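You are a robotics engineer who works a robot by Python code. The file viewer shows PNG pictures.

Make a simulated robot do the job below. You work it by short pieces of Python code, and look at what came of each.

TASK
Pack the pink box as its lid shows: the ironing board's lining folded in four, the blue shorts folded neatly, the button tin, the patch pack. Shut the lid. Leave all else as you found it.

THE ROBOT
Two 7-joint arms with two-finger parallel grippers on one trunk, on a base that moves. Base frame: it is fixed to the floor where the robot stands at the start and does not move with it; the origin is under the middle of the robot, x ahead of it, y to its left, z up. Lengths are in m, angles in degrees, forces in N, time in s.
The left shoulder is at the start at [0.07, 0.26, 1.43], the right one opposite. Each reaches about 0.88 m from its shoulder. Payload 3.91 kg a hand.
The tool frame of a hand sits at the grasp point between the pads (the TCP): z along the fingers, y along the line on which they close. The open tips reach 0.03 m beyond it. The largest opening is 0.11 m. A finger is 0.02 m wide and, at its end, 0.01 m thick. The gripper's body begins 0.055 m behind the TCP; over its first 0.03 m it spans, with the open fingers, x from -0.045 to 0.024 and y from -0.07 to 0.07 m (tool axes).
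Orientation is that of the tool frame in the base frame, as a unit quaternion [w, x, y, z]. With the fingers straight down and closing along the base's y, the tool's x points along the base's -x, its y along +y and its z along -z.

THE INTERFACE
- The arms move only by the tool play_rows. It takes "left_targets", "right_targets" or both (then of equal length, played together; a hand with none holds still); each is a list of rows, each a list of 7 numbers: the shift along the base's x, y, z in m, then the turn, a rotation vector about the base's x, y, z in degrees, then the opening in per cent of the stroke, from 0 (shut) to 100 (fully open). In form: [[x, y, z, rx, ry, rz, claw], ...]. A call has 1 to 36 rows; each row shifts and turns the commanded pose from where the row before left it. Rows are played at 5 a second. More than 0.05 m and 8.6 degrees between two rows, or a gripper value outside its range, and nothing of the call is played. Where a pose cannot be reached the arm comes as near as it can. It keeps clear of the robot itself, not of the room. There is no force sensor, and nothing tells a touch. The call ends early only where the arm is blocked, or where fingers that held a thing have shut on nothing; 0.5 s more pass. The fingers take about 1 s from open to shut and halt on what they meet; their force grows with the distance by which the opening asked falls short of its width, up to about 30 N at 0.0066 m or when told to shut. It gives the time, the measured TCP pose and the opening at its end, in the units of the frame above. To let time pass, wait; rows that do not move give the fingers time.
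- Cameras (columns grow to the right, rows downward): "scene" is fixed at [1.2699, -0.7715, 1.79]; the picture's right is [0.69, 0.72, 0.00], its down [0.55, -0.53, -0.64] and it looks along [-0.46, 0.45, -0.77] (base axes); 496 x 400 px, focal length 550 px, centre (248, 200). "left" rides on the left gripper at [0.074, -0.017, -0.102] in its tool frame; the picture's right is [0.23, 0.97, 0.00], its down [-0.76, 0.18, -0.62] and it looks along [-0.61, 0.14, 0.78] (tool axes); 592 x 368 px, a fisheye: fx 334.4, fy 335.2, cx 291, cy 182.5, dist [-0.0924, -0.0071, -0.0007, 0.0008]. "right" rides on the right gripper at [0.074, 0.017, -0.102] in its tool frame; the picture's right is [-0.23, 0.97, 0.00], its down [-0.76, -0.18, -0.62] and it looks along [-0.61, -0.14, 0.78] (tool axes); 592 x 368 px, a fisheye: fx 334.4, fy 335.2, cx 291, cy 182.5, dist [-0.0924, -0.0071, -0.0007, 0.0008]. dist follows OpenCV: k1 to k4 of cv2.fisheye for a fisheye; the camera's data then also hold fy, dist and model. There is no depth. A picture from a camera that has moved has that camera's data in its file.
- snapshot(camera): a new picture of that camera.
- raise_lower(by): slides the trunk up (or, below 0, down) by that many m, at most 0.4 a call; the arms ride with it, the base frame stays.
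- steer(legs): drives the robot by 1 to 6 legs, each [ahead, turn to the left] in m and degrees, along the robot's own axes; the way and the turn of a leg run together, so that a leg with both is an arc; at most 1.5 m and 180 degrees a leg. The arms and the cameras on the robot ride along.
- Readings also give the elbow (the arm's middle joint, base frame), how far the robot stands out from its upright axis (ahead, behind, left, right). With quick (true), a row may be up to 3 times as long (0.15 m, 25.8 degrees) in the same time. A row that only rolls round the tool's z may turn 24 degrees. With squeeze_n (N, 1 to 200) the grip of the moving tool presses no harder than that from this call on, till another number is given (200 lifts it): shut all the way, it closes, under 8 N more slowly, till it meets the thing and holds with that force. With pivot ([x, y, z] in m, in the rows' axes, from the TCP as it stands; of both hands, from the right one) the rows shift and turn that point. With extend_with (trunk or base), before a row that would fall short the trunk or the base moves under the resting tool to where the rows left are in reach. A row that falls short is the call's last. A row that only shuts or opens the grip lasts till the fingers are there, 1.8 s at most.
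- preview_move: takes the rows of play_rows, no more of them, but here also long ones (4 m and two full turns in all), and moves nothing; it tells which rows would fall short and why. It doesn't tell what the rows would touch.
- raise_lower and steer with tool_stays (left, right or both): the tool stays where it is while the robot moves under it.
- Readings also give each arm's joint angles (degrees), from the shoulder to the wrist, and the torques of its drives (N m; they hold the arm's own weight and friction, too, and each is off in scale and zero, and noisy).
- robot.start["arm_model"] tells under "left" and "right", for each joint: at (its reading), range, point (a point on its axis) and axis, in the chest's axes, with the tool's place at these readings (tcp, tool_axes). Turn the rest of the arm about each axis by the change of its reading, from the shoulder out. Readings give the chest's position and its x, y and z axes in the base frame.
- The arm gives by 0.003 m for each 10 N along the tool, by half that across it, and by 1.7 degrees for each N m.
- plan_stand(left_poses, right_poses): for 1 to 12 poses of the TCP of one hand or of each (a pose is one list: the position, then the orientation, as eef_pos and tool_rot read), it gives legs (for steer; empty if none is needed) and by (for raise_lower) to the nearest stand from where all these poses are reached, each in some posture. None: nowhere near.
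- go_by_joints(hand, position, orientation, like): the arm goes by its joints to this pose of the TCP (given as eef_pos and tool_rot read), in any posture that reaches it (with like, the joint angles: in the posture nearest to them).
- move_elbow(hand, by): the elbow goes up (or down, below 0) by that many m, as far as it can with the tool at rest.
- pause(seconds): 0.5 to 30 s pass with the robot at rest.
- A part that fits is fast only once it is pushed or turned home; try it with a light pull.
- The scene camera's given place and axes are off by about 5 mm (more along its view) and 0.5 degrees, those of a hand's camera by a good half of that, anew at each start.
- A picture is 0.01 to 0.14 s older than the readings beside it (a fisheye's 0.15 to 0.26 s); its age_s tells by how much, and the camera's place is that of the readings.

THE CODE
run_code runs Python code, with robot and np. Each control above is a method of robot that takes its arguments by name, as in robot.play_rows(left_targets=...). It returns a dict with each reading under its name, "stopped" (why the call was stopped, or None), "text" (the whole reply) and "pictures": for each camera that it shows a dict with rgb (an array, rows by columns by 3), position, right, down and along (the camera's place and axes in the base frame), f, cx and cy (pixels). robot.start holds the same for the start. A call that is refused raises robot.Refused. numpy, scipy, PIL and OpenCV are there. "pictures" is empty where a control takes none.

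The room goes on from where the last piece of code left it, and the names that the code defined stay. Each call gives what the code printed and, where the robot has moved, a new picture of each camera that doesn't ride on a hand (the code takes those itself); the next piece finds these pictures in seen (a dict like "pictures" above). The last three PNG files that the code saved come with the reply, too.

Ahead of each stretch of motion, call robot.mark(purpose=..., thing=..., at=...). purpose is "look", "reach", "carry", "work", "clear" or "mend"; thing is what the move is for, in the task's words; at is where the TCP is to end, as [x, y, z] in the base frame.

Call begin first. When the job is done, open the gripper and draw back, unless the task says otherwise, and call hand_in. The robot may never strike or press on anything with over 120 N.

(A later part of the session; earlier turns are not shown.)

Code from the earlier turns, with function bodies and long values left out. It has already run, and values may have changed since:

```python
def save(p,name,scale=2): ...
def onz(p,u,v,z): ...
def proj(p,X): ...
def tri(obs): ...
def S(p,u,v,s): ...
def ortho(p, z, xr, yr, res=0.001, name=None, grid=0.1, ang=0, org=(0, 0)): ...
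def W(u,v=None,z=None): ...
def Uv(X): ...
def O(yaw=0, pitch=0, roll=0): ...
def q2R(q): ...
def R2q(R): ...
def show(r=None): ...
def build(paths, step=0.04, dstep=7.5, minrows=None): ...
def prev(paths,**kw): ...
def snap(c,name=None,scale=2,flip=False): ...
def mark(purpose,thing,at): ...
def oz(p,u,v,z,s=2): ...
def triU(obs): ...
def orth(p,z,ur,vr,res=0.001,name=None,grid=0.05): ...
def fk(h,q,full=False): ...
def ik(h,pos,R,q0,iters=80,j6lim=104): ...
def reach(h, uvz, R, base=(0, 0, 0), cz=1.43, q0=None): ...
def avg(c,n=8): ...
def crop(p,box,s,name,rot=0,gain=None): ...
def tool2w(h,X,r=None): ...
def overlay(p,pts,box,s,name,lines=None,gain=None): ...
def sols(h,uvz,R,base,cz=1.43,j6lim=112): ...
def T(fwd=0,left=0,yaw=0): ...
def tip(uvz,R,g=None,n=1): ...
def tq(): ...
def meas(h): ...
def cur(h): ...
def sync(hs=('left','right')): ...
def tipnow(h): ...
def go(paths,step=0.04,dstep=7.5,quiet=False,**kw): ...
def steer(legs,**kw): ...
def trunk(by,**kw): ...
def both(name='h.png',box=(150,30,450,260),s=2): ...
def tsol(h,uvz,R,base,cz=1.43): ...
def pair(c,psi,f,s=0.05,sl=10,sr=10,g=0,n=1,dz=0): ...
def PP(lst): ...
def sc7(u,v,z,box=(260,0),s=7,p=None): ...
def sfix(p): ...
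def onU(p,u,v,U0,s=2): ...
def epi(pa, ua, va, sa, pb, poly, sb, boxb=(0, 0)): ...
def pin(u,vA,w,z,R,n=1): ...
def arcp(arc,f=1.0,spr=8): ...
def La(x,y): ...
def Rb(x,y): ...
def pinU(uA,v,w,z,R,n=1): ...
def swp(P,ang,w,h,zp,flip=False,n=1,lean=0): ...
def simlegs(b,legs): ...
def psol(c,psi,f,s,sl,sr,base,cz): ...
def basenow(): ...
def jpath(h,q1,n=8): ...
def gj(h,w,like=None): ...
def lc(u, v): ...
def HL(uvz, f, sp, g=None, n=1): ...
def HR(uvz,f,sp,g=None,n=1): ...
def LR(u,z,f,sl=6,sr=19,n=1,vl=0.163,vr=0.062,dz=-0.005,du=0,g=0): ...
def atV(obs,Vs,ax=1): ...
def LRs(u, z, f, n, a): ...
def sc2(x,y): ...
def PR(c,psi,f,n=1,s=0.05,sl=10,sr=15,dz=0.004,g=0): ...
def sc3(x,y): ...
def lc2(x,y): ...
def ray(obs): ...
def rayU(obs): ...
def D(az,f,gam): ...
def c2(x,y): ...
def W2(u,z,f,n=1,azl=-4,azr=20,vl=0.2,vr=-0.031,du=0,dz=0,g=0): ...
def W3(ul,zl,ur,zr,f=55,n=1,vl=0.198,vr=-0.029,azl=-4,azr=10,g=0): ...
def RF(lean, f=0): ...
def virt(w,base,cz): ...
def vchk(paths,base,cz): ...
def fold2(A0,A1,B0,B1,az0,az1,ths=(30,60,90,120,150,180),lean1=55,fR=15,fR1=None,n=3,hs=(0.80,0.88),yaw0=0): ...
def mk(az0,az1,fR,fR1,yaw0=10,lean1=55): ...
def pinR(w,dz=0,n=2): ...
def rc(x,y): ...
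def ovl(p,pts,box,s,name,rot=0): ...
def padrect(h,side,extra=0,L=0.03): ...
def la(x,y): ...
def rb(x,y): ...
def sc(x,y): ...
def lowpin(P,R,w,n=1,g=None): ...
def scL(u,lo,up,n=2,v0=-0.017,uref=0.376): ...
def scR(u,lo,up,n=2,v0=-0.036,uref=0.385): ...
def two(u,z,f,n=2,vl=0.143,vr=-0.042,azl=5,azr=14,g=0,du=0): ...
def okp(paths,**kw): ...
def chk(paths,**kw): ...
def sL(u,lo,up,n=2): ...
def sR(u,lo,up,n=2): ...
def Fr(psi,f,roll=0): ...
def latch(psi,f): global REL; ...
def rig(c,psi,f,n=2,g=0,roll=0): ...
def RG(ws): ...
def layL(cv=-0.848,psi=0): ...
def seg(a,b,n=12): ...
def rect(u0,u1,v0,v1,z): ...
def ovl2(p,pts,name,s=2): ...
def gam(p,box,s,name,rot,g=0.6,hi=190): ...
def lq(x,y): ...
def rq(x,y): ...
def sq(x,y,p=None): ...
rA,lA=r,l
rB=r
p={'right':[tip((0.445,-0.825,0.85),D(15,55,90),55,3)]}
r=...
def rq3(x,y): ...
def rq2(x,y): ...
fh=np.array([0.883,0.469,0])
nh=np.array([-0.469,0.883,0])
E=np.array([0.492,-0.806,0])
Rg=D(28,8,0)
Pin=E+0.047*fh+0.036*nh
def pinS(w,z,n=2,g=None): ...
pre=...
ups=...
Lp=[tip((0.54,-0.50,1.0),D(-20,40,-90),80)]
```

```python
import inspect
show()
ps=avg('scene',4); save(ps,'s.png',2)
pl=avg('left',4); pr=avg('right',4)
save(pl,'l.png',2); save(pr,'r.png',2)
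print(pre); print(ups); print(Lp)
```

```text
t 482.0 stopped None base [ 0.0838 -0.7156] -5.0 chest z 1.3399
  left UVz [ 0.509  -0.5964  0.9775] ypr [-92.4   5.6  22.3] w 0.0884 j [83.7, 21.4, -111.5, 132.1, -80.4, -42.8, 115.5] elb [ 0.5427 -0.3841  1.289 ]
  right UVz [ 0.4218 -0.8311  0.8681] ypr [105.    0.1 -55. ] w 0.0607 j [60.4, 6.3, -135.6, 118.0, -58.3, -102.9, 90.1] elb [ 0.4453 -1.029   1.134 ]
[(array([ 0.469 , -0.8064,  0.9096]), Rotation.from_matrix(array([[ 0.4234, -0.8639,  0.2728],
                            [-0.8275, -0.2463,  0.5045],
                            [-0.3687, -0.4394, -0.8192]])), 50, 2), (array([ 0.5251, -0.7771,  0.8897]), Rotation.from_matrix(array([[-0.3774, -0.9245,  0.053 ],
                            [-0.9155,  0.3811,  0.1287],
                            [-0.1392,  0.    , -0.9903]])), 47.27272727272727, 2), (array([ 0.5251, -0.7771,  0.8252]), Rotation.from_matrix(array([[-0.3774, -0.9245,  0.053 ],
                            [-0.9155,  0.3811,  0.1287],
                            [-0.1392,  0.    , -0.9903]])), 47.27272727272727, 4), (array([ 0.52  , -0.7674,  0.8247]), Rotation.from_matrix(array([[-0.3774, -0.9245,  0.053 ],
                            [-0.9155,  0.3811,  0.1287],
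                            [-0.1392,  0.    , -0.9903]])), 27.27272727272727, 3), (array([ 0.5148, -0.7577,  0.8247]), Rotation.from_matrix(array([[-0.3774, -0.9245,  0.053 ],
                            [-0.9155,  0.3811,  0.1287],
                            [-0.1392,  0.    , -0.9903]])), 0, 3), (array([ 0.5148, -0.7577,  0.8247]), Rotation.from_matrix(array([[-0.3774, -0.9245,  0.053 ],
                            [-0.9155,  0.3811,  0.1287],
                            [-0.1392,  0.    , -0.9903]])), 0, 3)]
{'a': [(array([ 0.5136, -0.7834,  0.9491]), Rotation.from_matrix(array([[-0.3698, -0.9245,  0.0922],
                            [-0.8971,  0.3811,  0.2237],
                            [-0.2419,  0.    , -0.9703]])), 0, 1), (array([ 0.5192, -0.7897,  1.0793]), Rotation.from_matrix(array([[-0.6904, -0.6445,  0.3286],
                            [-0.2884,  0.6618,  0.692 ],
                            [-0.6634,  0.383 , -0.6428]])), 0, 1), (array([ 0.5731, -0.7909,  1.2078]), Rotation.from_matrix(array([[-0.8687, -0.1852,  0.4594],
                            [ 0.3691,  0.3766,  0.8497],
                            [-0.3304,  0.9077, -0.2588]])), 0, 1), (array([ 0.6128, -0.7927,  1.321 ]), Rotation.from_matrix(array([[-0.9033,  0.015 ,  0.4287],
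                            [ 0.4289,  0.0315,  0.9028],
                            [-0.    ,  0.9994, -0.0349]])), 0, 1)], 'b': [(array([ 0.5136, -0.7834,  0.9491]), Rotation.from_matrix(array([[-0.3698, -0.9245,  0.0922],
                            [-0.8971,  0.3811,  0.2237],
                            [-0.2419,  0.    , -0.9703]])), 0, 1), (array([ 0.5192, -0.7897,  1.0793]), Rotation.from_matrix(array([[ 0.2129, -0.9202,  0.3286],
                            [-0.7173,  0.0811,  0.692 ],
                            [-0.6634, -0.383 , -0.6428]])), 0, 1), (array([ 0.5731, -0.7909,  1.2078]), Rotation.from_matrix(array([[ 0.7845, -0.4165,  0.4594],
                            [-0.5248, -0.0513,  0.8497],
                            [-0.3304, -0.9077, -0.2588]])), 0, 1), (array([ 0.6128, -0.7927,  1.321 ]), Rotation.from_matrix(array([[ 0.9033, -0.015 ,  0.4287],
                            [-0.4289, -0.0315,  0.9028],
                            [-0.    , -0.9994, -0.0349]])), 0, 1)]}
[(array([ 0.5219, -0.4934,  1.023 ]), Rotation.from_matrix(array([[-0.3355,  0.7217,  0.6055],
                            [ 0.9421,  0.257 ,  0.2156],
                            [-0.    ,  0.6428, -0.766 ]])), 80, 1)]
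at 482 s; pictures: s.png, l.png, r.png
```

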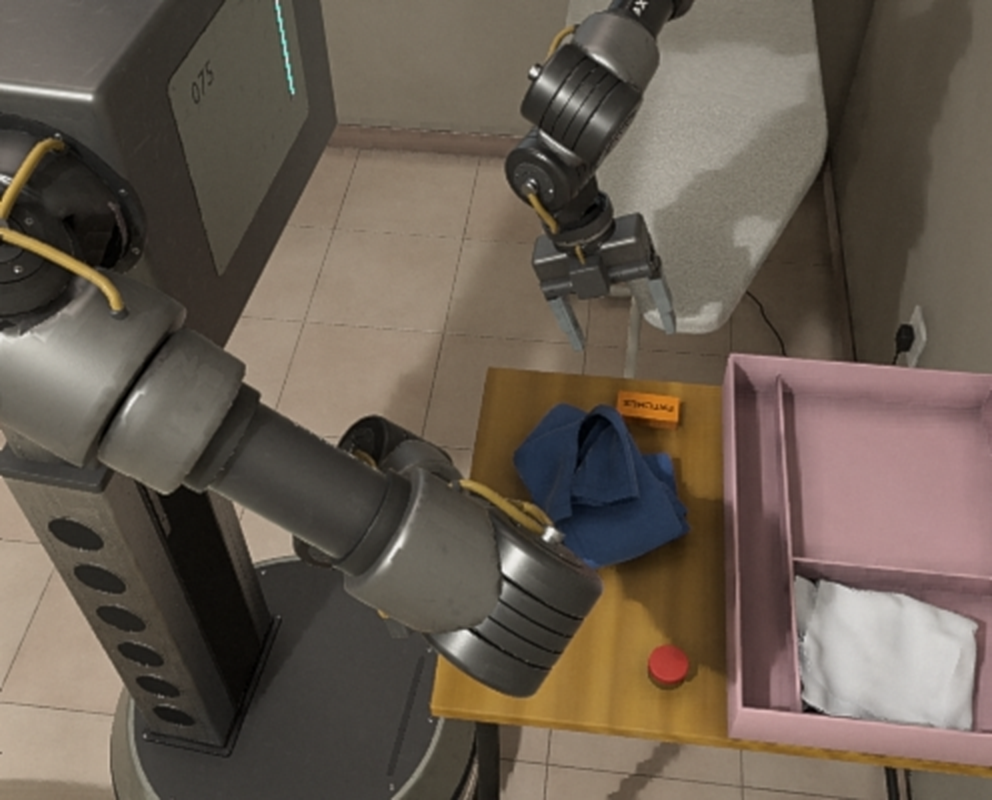

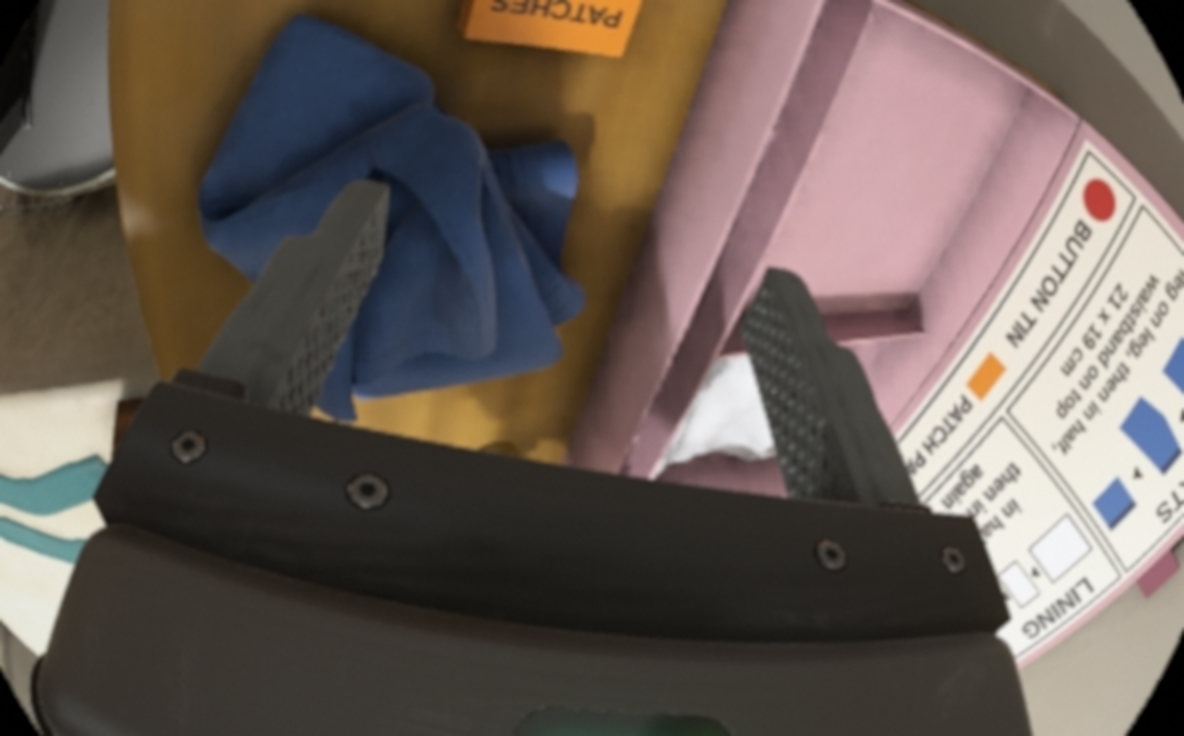

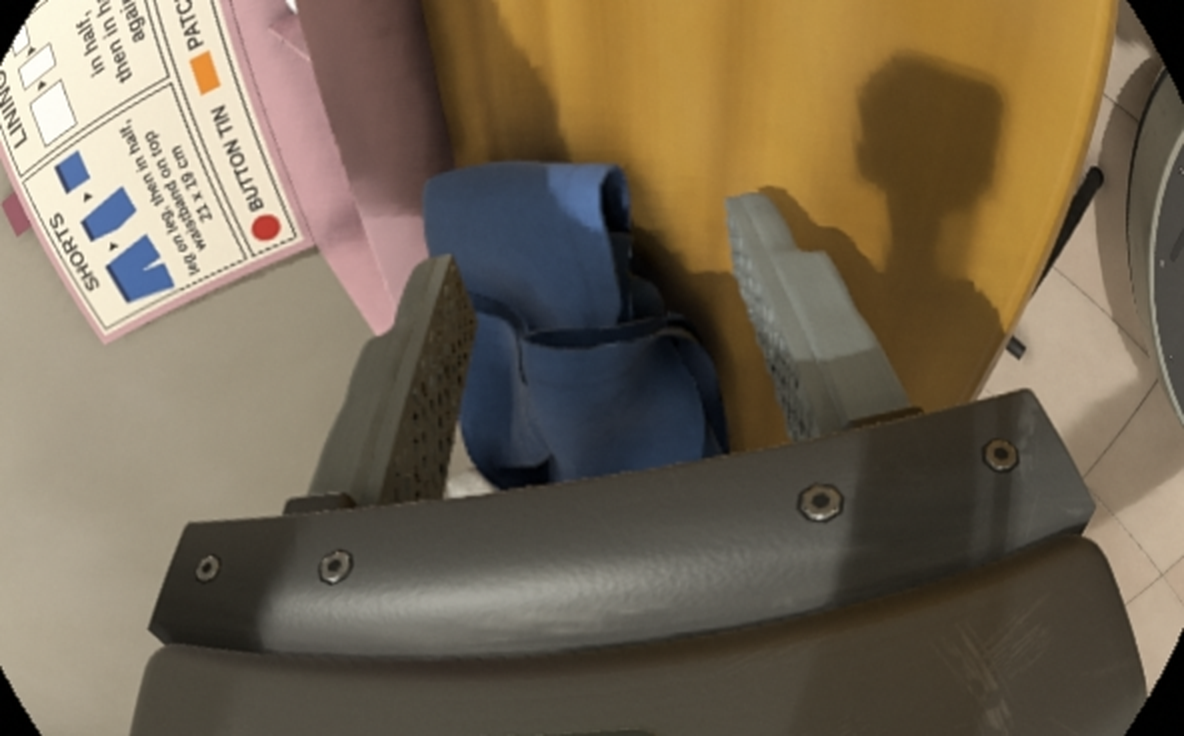

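```python
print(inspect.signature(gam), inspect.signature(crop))
pl=avg('left',12); pr=avg('right',12); ps=avg('scene',12)
gam(pl,(90,0,310,220),5,'l.png',0,0.6,200)
gam(pr,(190,70,390,260),5,'r.png',0,0.6,200)
gam(ps,(240,190,360,300),9,'s.png',0,0.6,200)
```

```text
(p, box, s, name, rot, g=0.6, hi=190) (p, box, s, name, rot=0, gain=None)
at 482 s; pictures: l.png, r.png, s.png
```

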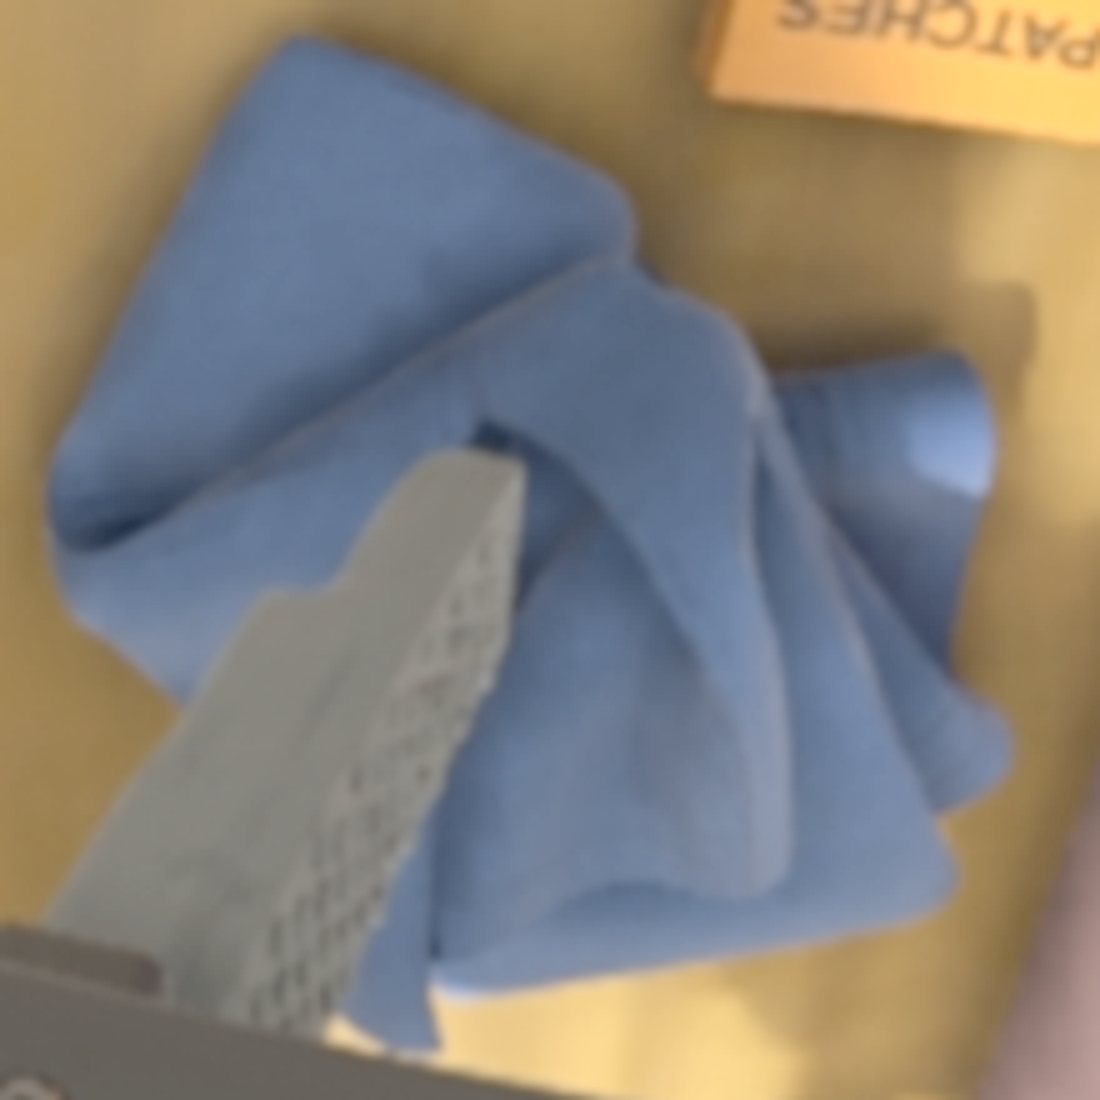

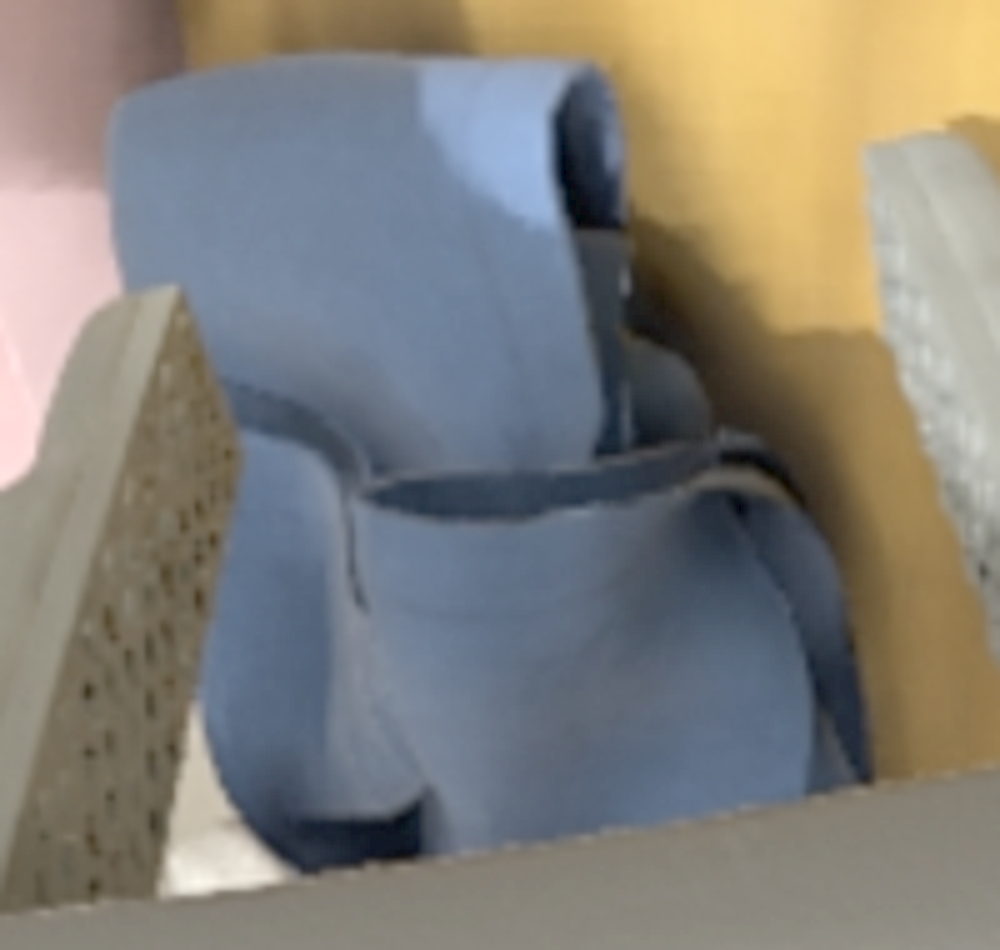

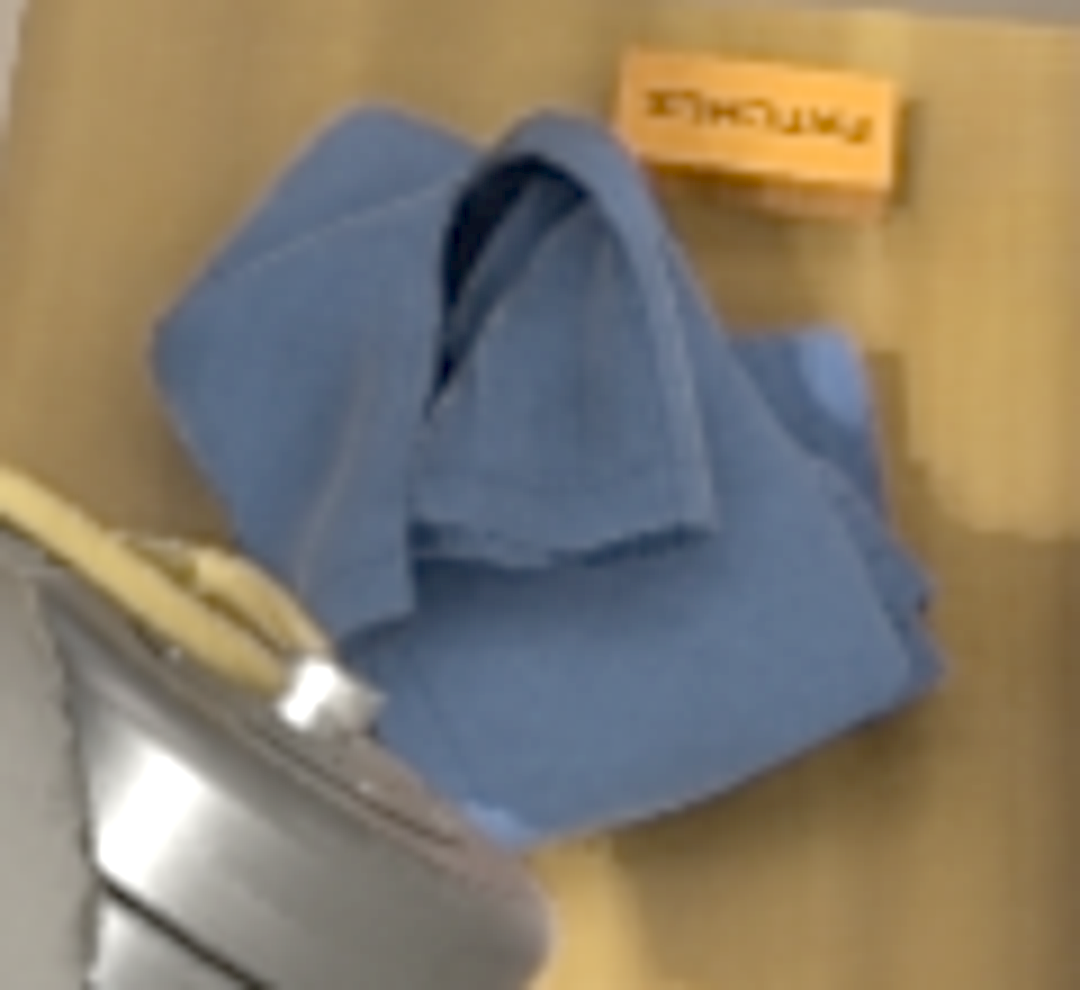

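```python
import cv2
from PIL import Image
def hp(p,box,s,name,sig=2.5,gain=14,rot=0):
    im=np.asarray(p['rgb'],float)[box[1]:box[3],box[0]:box[2]]
    g=np.log(im.sum(2)+10)
    g=cv2.resize(g,None,fx=s,fy=s,interpolation=cv2.INTER_CUBIC)
    d=cv2.GaussianBlur(g,(0,0),0.4*s)-cv2.GaussianBlur(g,(0,0),sig*s)
    o=np.clip(128+d*gain*128,0,255).astype(np.uint8)
    Image.fromarray(o).rotate(rot,expand=True).save(name)
pl=avg('left',40); pr=avg('right',30); ps=avg('scene',40)
hp(pl,(90,0,310,220),5,'l.png')
hp(pr,(190,70,390,260),5,'r.png')
hp(ps,(240,190,360,300),9,'s.png')
```

```text
at 482 s; pictures: l.png, r.png, s.png
```

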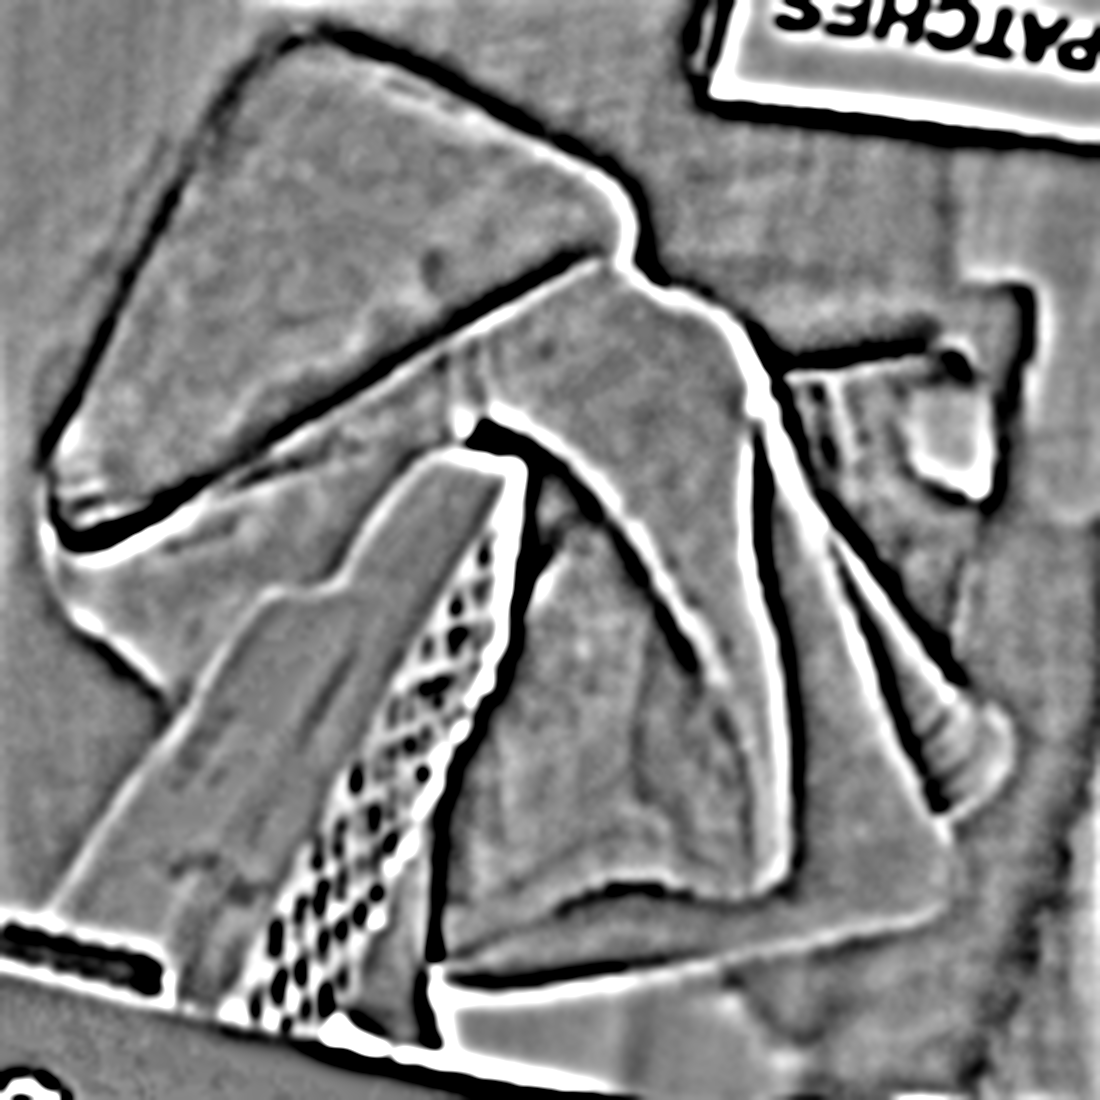

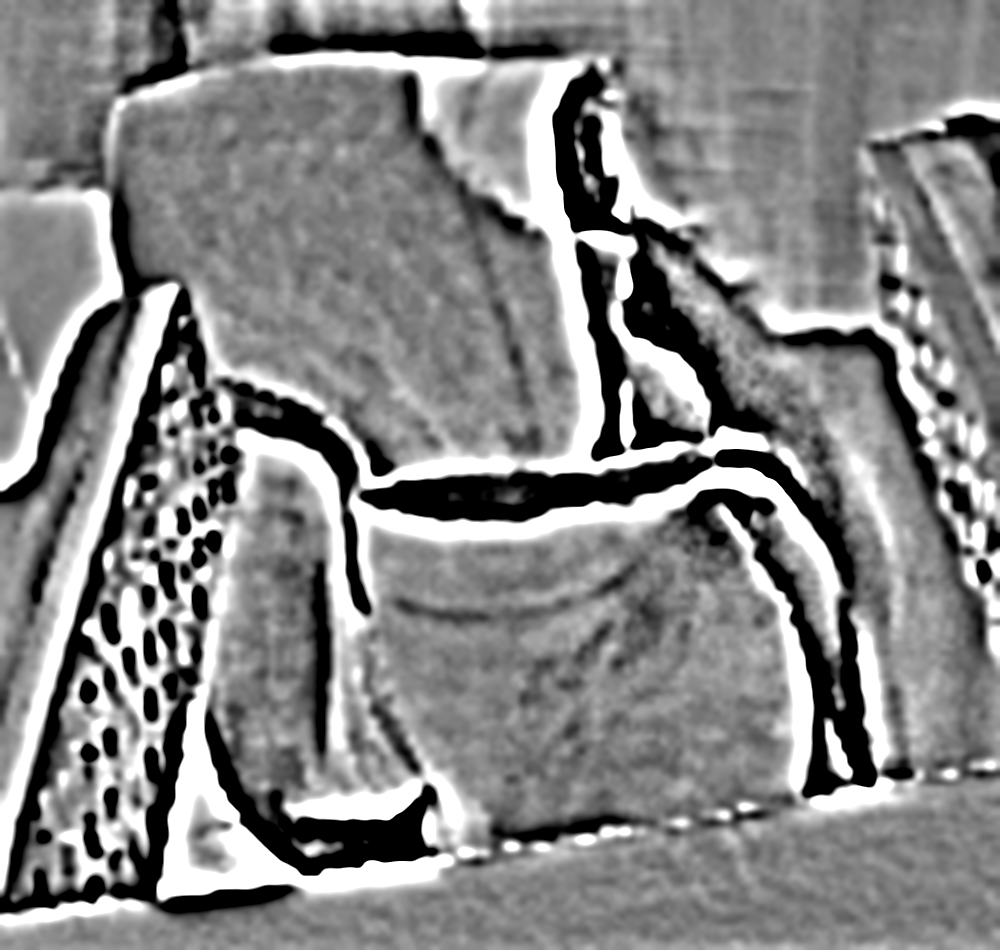

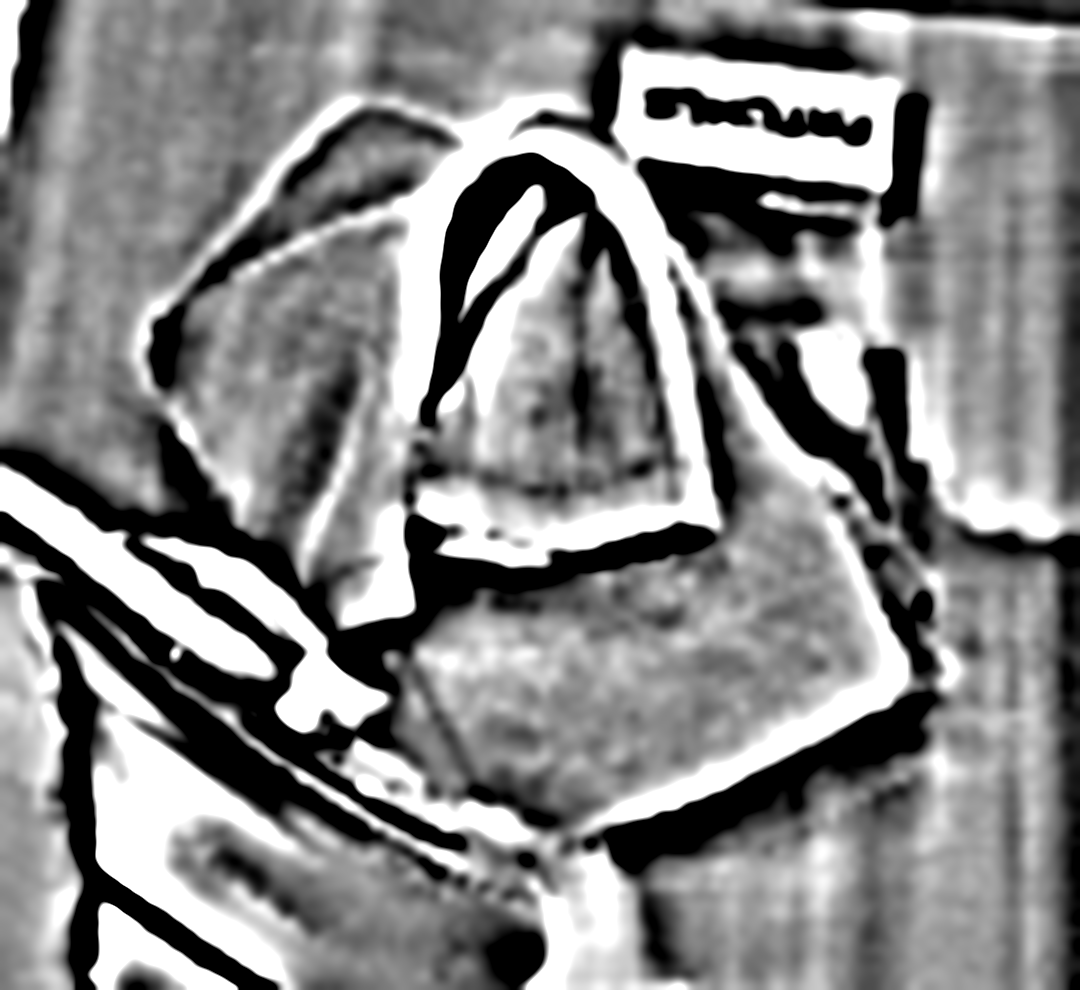

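```python
sf=sfix(ps)
print('C',triU([S(pl,177.6,209,1),S(pr,262,169,1),S(sf,285.8,257.8,1)]))
print('A',triU([S(pl,90+770/5,890/5,1),S(sf,240+718/9,190+527/9,1)]))
Rc=D(10,14,90)
pinC=[tip((0.470,-0.775,0.90),D(12,28,90),50,2),tip((0.476,-0.753,0.875),Rc,45,2),tip((0.476,-0.753,0.833),Rc,45,3)]
print(chk({'right':pinC}))
for nm,up in dict(a=[tip((0.50,-0.74,0.98),D(12,22,90),0),tip((0.54,-0.74,1.15),D(20,50,90),0),tip((0.62,-0.74,1.40),D(25,88,90),0)],
                  b=[tip((0.50,-0.74,0.98),D(12,22,80),0),tip((0.54,-0.74,1.15),D(20,50,45),0),tip((0.62,-0.74,1.40),D(25,88,0),0)]).items():
    print(nm); chk({'right':pinC+up})
```

```text
C (array([ 0.4774, -0.77  ,  0.8519]), [0.0022, 0.0029, 0.0031])
A (array([ 0.5436, -0.7366,  0.8484]), [0.0005, 0.0005])
9 rows: every row is in reach
True
a
25 rows: right hand would fall short: row 13 (row 13: joint 6 at its end (1 is at the shoulder); short by 0.012 m and 0.0 degrees; another posture of the arm reaches the last pose; with extend_with the robot looks for a place from which the rows are in reach)
b
27 rows: right hand would fall short: row 13, 14, 15, 16, 17, 18, 19 (row 13: joint 6 at its end (1 is at the shoulder); short by 0.012 m and 1.0 degrees; another posture of the arm reaches the last pose; with extend_with the robot looks for a place from which the rows are in reach)
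at 482 s; pictures: scene
```

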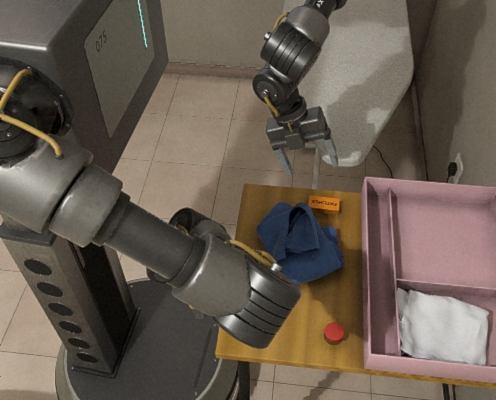

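```python
show()
mark('reach','blue shorts',(0.476,-0.755,0.875))
p={'right':pinC[:2]}
if chk(p): go(p)
pr=avg('right',8); pl=avg('left',8); ps=avg('scene',4)
gam(pr,(120,0,470,300),3,'r.png',0,0.7,220); gam(pl,(90,0,330,260),4,'l.png',0,0.7,220); save(ps,'s.png',2)
```

```text
t 482.0 stopped None base [ 0.0838 -0.7156] -5.0 chest z 1.3399
  left UVz [ 0.509  -0.5964  0.9775] ypr [-92.4   5.6  22.3] w 0.0884 j [83.7, 21.4, -111.5, 132.1, -80.4, -42.8, 115.5] elb [ 0.5427 -0.3841  1.289 ]
  right UVz [ 0.4218 -0.8311  0.8681] ypr [105.    0.1 -55. ] w 0.0607 j [60.4, 6.3, -135.6, 118.0, -58.3, -102.9, 90.1] elb [ 0.4453 -1.029   1.134 ]
6 rows: every row is in reach
t 484.0 stopped None base [ 0.0838 -0.7156] -5.0 chest z 1.3397
  left UVz [ 0.5085 -0.5964  0.9778] ypr [-92.4   5.6  22.3] w 0.0884 j [83.7, 21.4, -111.5, 132.2, -80.4, -42.8, 115.6] elb [ 0.5427 -0.3841  1.289 ]
  right UVz [ 0.4686 -0.7542  0.9047] ypr [ 99.9   0.2 -13.9] w 0.0496 j [7.2, -3.5, -40.2, 110.9, -13.4, -106.6, -51.9] elb [ 0.2044 -0.9452  0.969 ]
  tips [ 0.5198 -0.5996  0.9502] [ 0.4757 -0.7528  0.8756] meas-cmd [array([-0.3,  0.4,  0.1]), array([-0.2,  0.1,  0.6])]
at 484 s; pictures: scene, r.png, l.png, s.png
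```

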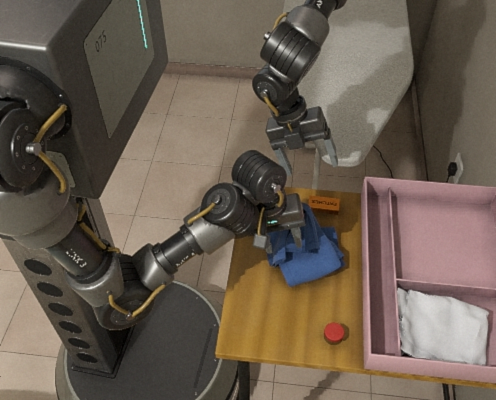

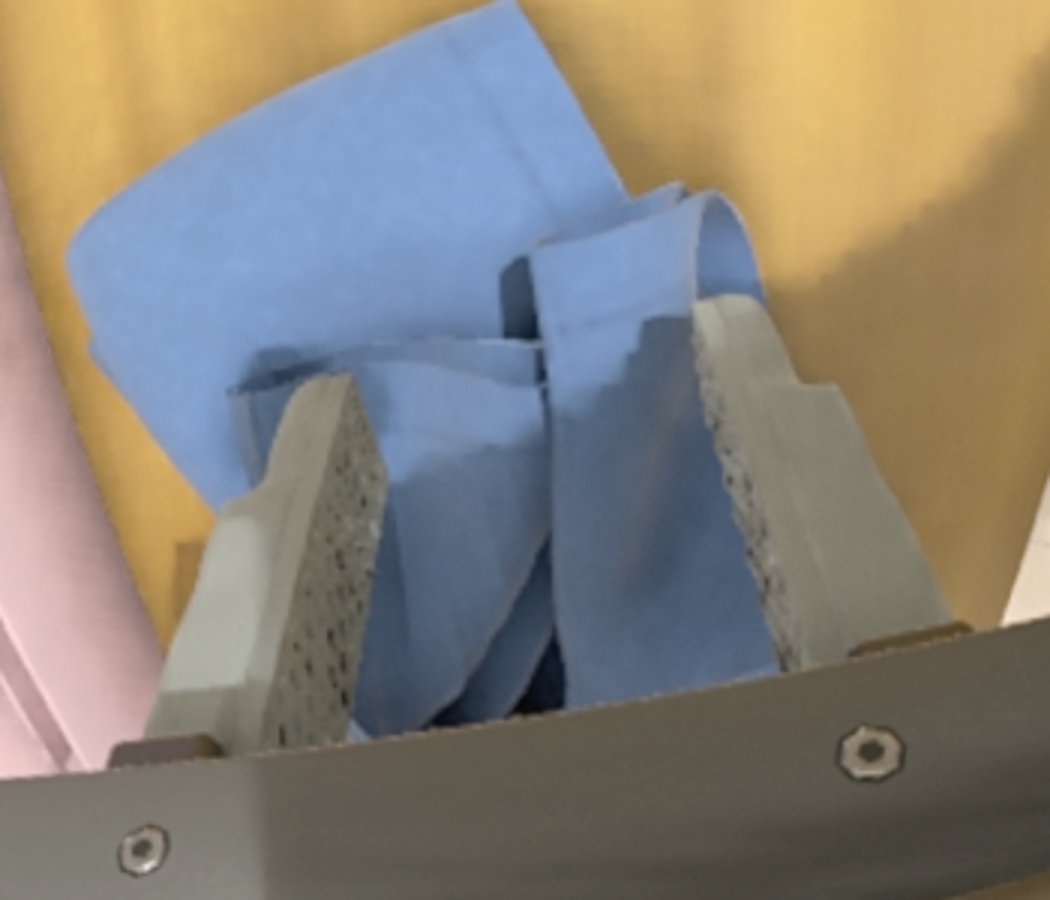

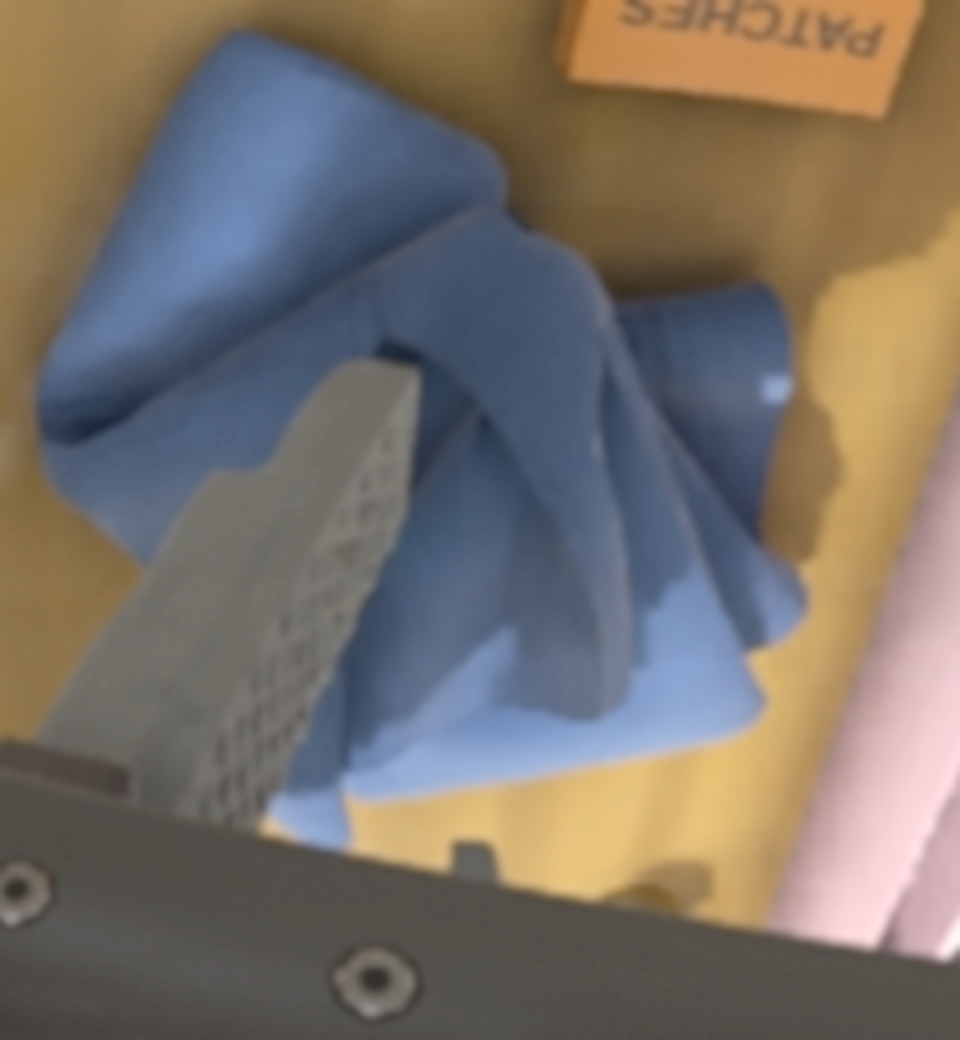

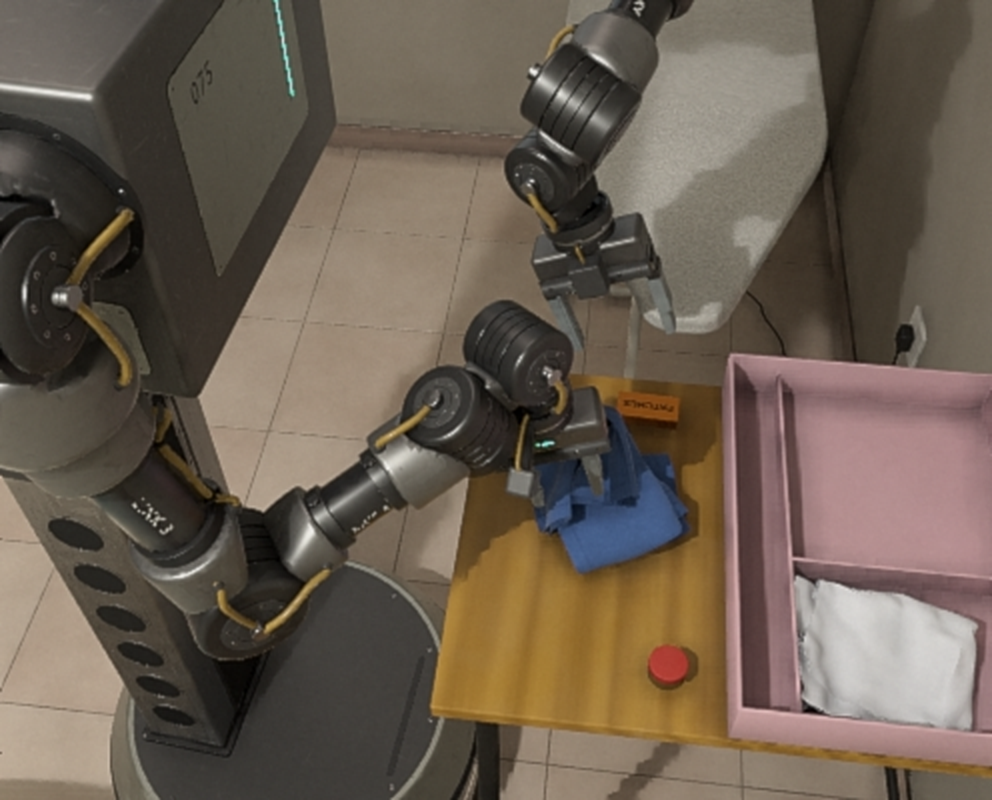

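```python
sf=sfix(avg('scene',10))
print('C',triU([S(pl,177.6,210,1),S(pr,296.7,83.3,1)]))
gam(sf,(255,225,325,295),12,'s.png',0,0.7,220)
for z in (0.82,0.83,0.84,0.85): print(z,oz(pr,2*353.3,2*66,z), oz(pr,2*(120+543/3),2*(345/3),z))
def pads(w,g):
    c=w[0]; R=w[1]; ax=[Uv(R.apply(e)) for e in np.eye(3)]
    o=[]
    for s in (1,-1):
        o.append(np.array([c+0.03*ax[2]+s*(g/2+a)*ax[1]+b*ax[0] for a,b in ((0,-.01),(0,.01),(.01,.01),(.01,-.01),(0,-.01))]))
    return o
a=pads(pinC[2],0.0495)
ovl2(pr,[(a[0],(255,0,0)),(a[1],(255,0,0))],'r.png')
```

```text
C (array([ 0.4777, -0.767 ,  0.8533]), [0.0001, 0.0001])
0.82 [ 0.4524 -0.7656  0.82  ] [ 0.4848 -0.7296  0.82  ]
0.83 [ 0.4518 -0.7694  0.83  ] [ 0.4823 -0.7354  0.83  ]
0.84 [ 0.4511 -0.7732  0.84  ] [ 0.4799 -0.7412  0.84  ]
0.85 [ 0.4505 -0.777   0.85  ] [ 0.4775 -0.747   0.85  ]
at 484 s; pictures: s.png, r.png
```

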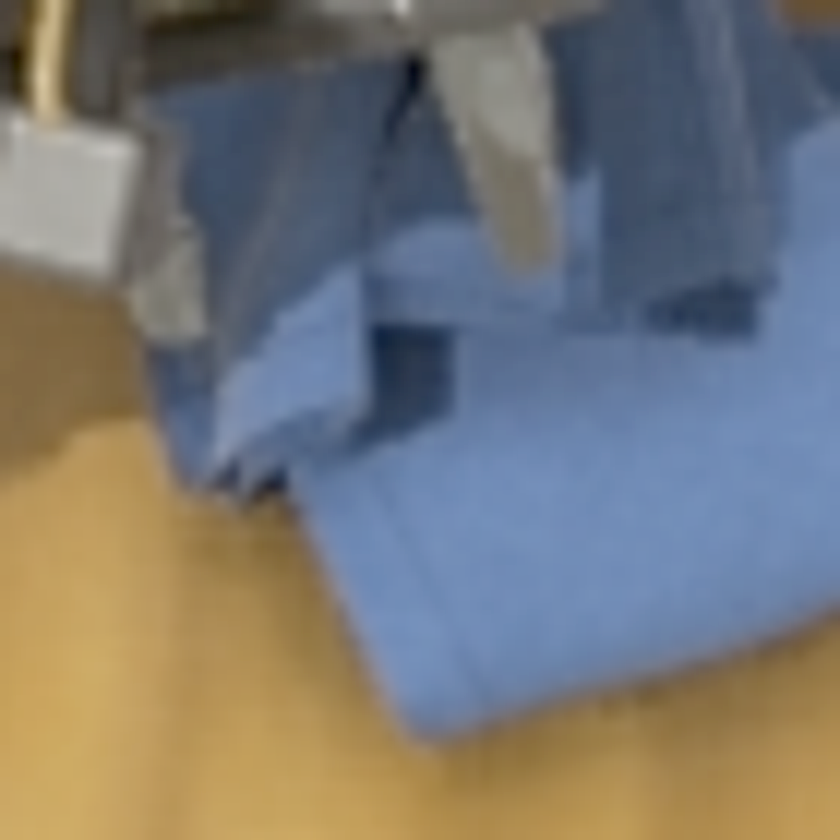

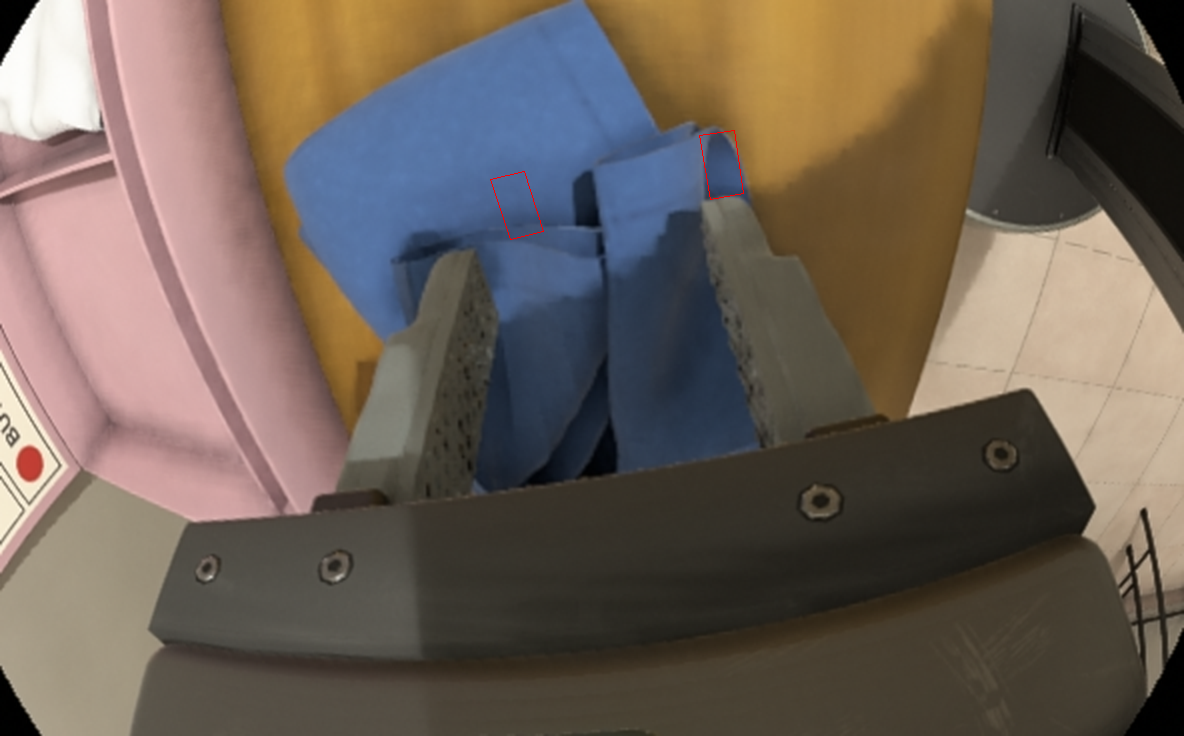

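```python
mark('reach','blue shorts',(0.468,-0.755,0.832))
p={'right':[tip((0.469,-0.755,0.86),Rc,45,1),tip((0.468,-0.755,0.832),Rc,45,2),(None,None,0,1)]}
go(p)
pr=avg('right',6); gam(pr,(120,0,470,300),3,'r.png',0,0.7,220)
for nm,up in dict(a=[tip((0.49,-0.74,0.93),D(12,25,90),0),tip((0.54,-0.74,1.10),D(20,55,90),0),tip((0.62,-0.74,1.33),D(25,88,90),0)],
                  b=[tip((0.49,-0.74,0.93),D(12,25,85),0),tip((0.54,-0.74,1.10),D(20,55,50),0),tip((0.62,-0.74,1.33),D(25,88,0),0)]).items():
    print(nm); chk({'right':up})
```

```text
t 486.2 stopped None base [ 0.0838 -0.7156] -5.0 chest z 1.3397
  left UVz [ 0.5089 -0.5962  0.9775] ypr [-92.3   5.7  22.2] w 0.0884 j [83.7, 21.4, -111.5, 132.2, -80.4, -42.8, 115.6] elb [ 0.5434 -0.3833  1.289 ]
  right UVz [ 0.4611 -0.7556  0.861 ] ypr [ 99.9   0.1 -13.8] w 0.0041 j [6.3, 0.0, -43.0, 106.4, -13.9, -99.0, -48.0] elb [ 0.1958 -0.9666  0.966 ]
  tips [ 0.5202 -0.5994  0.9499] [ 0.4681 -0.7543  0.8319] meas-cmd [array([ 0.1,  0.6, -0.2]), array([ 0.2,  0.7, -0.1])]
a
14 rows: every row is in reach
b
17 rows: every row is in reach
at 486 s; pictures: scene, r.png
```

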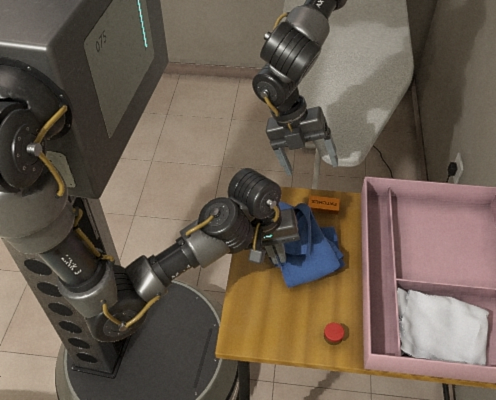

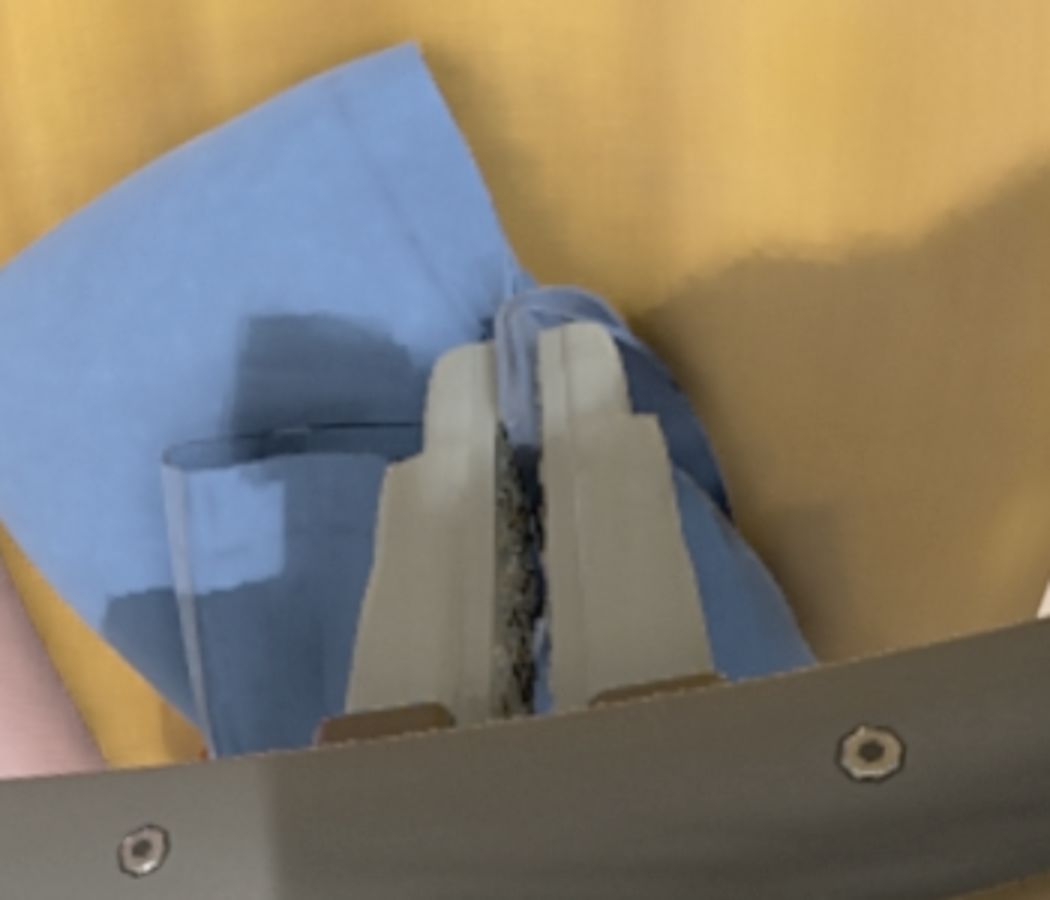

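```python
upR=[tip((0.485,-0.745,0.93),D(12,25,90),0,3),tip((0.51,-0.735,1.10),D(18,55,90),0,5),tip((0.54,-0.735,1.24),D(22,78,90),0,4),tip((0.58,-0.745,1.34),D(25,88,90),0,4)]
upL=[tip((0.52,-0.55,0.97),D(-10,35,-90),70,3),tip((0.52,-0.51,0.99),D(-15,60,-90),60,5),tip((0.52,-0.50,1.0),D(-15,75,-90),60,4),tip((0.52,-0.50,1.0),D(-15,85,-90),60,4)]
p={'right':upR,'left':upL}
mark('work','blue shorts',(0.58,-0.745,1.34))
if chk(p):
    go(p)
    pl=avg('left',6); ps=avg('scene',6); pr=avg('right',4)
    save(pl,'l.png',2); save(ps,'s.png',2); save(pr,'r.png',2)
```

```text
16 rows: left hand would fall short: row 4, 5, 6, 7, 8, 9, 10, 11, 12 (row 4: joint 3, 4, 5 at its end (1 is at the shoulder); short by 0.007 m and 4.0 degrees; another posture of the arm reaches the last pose; with extend_with the robot looks for a place from which the rows are in reach)
right hand would fall short: row 11, 12, 13, 14 (row 11: joint 4 at its end (1 is at the shoulder); short by 0.021 m and 4.0 degrees; another posture of the arm reaches the last pose; with extend_with the robot looks for a place from which the rows are in reach)
at 486 s; pictures: scene
```

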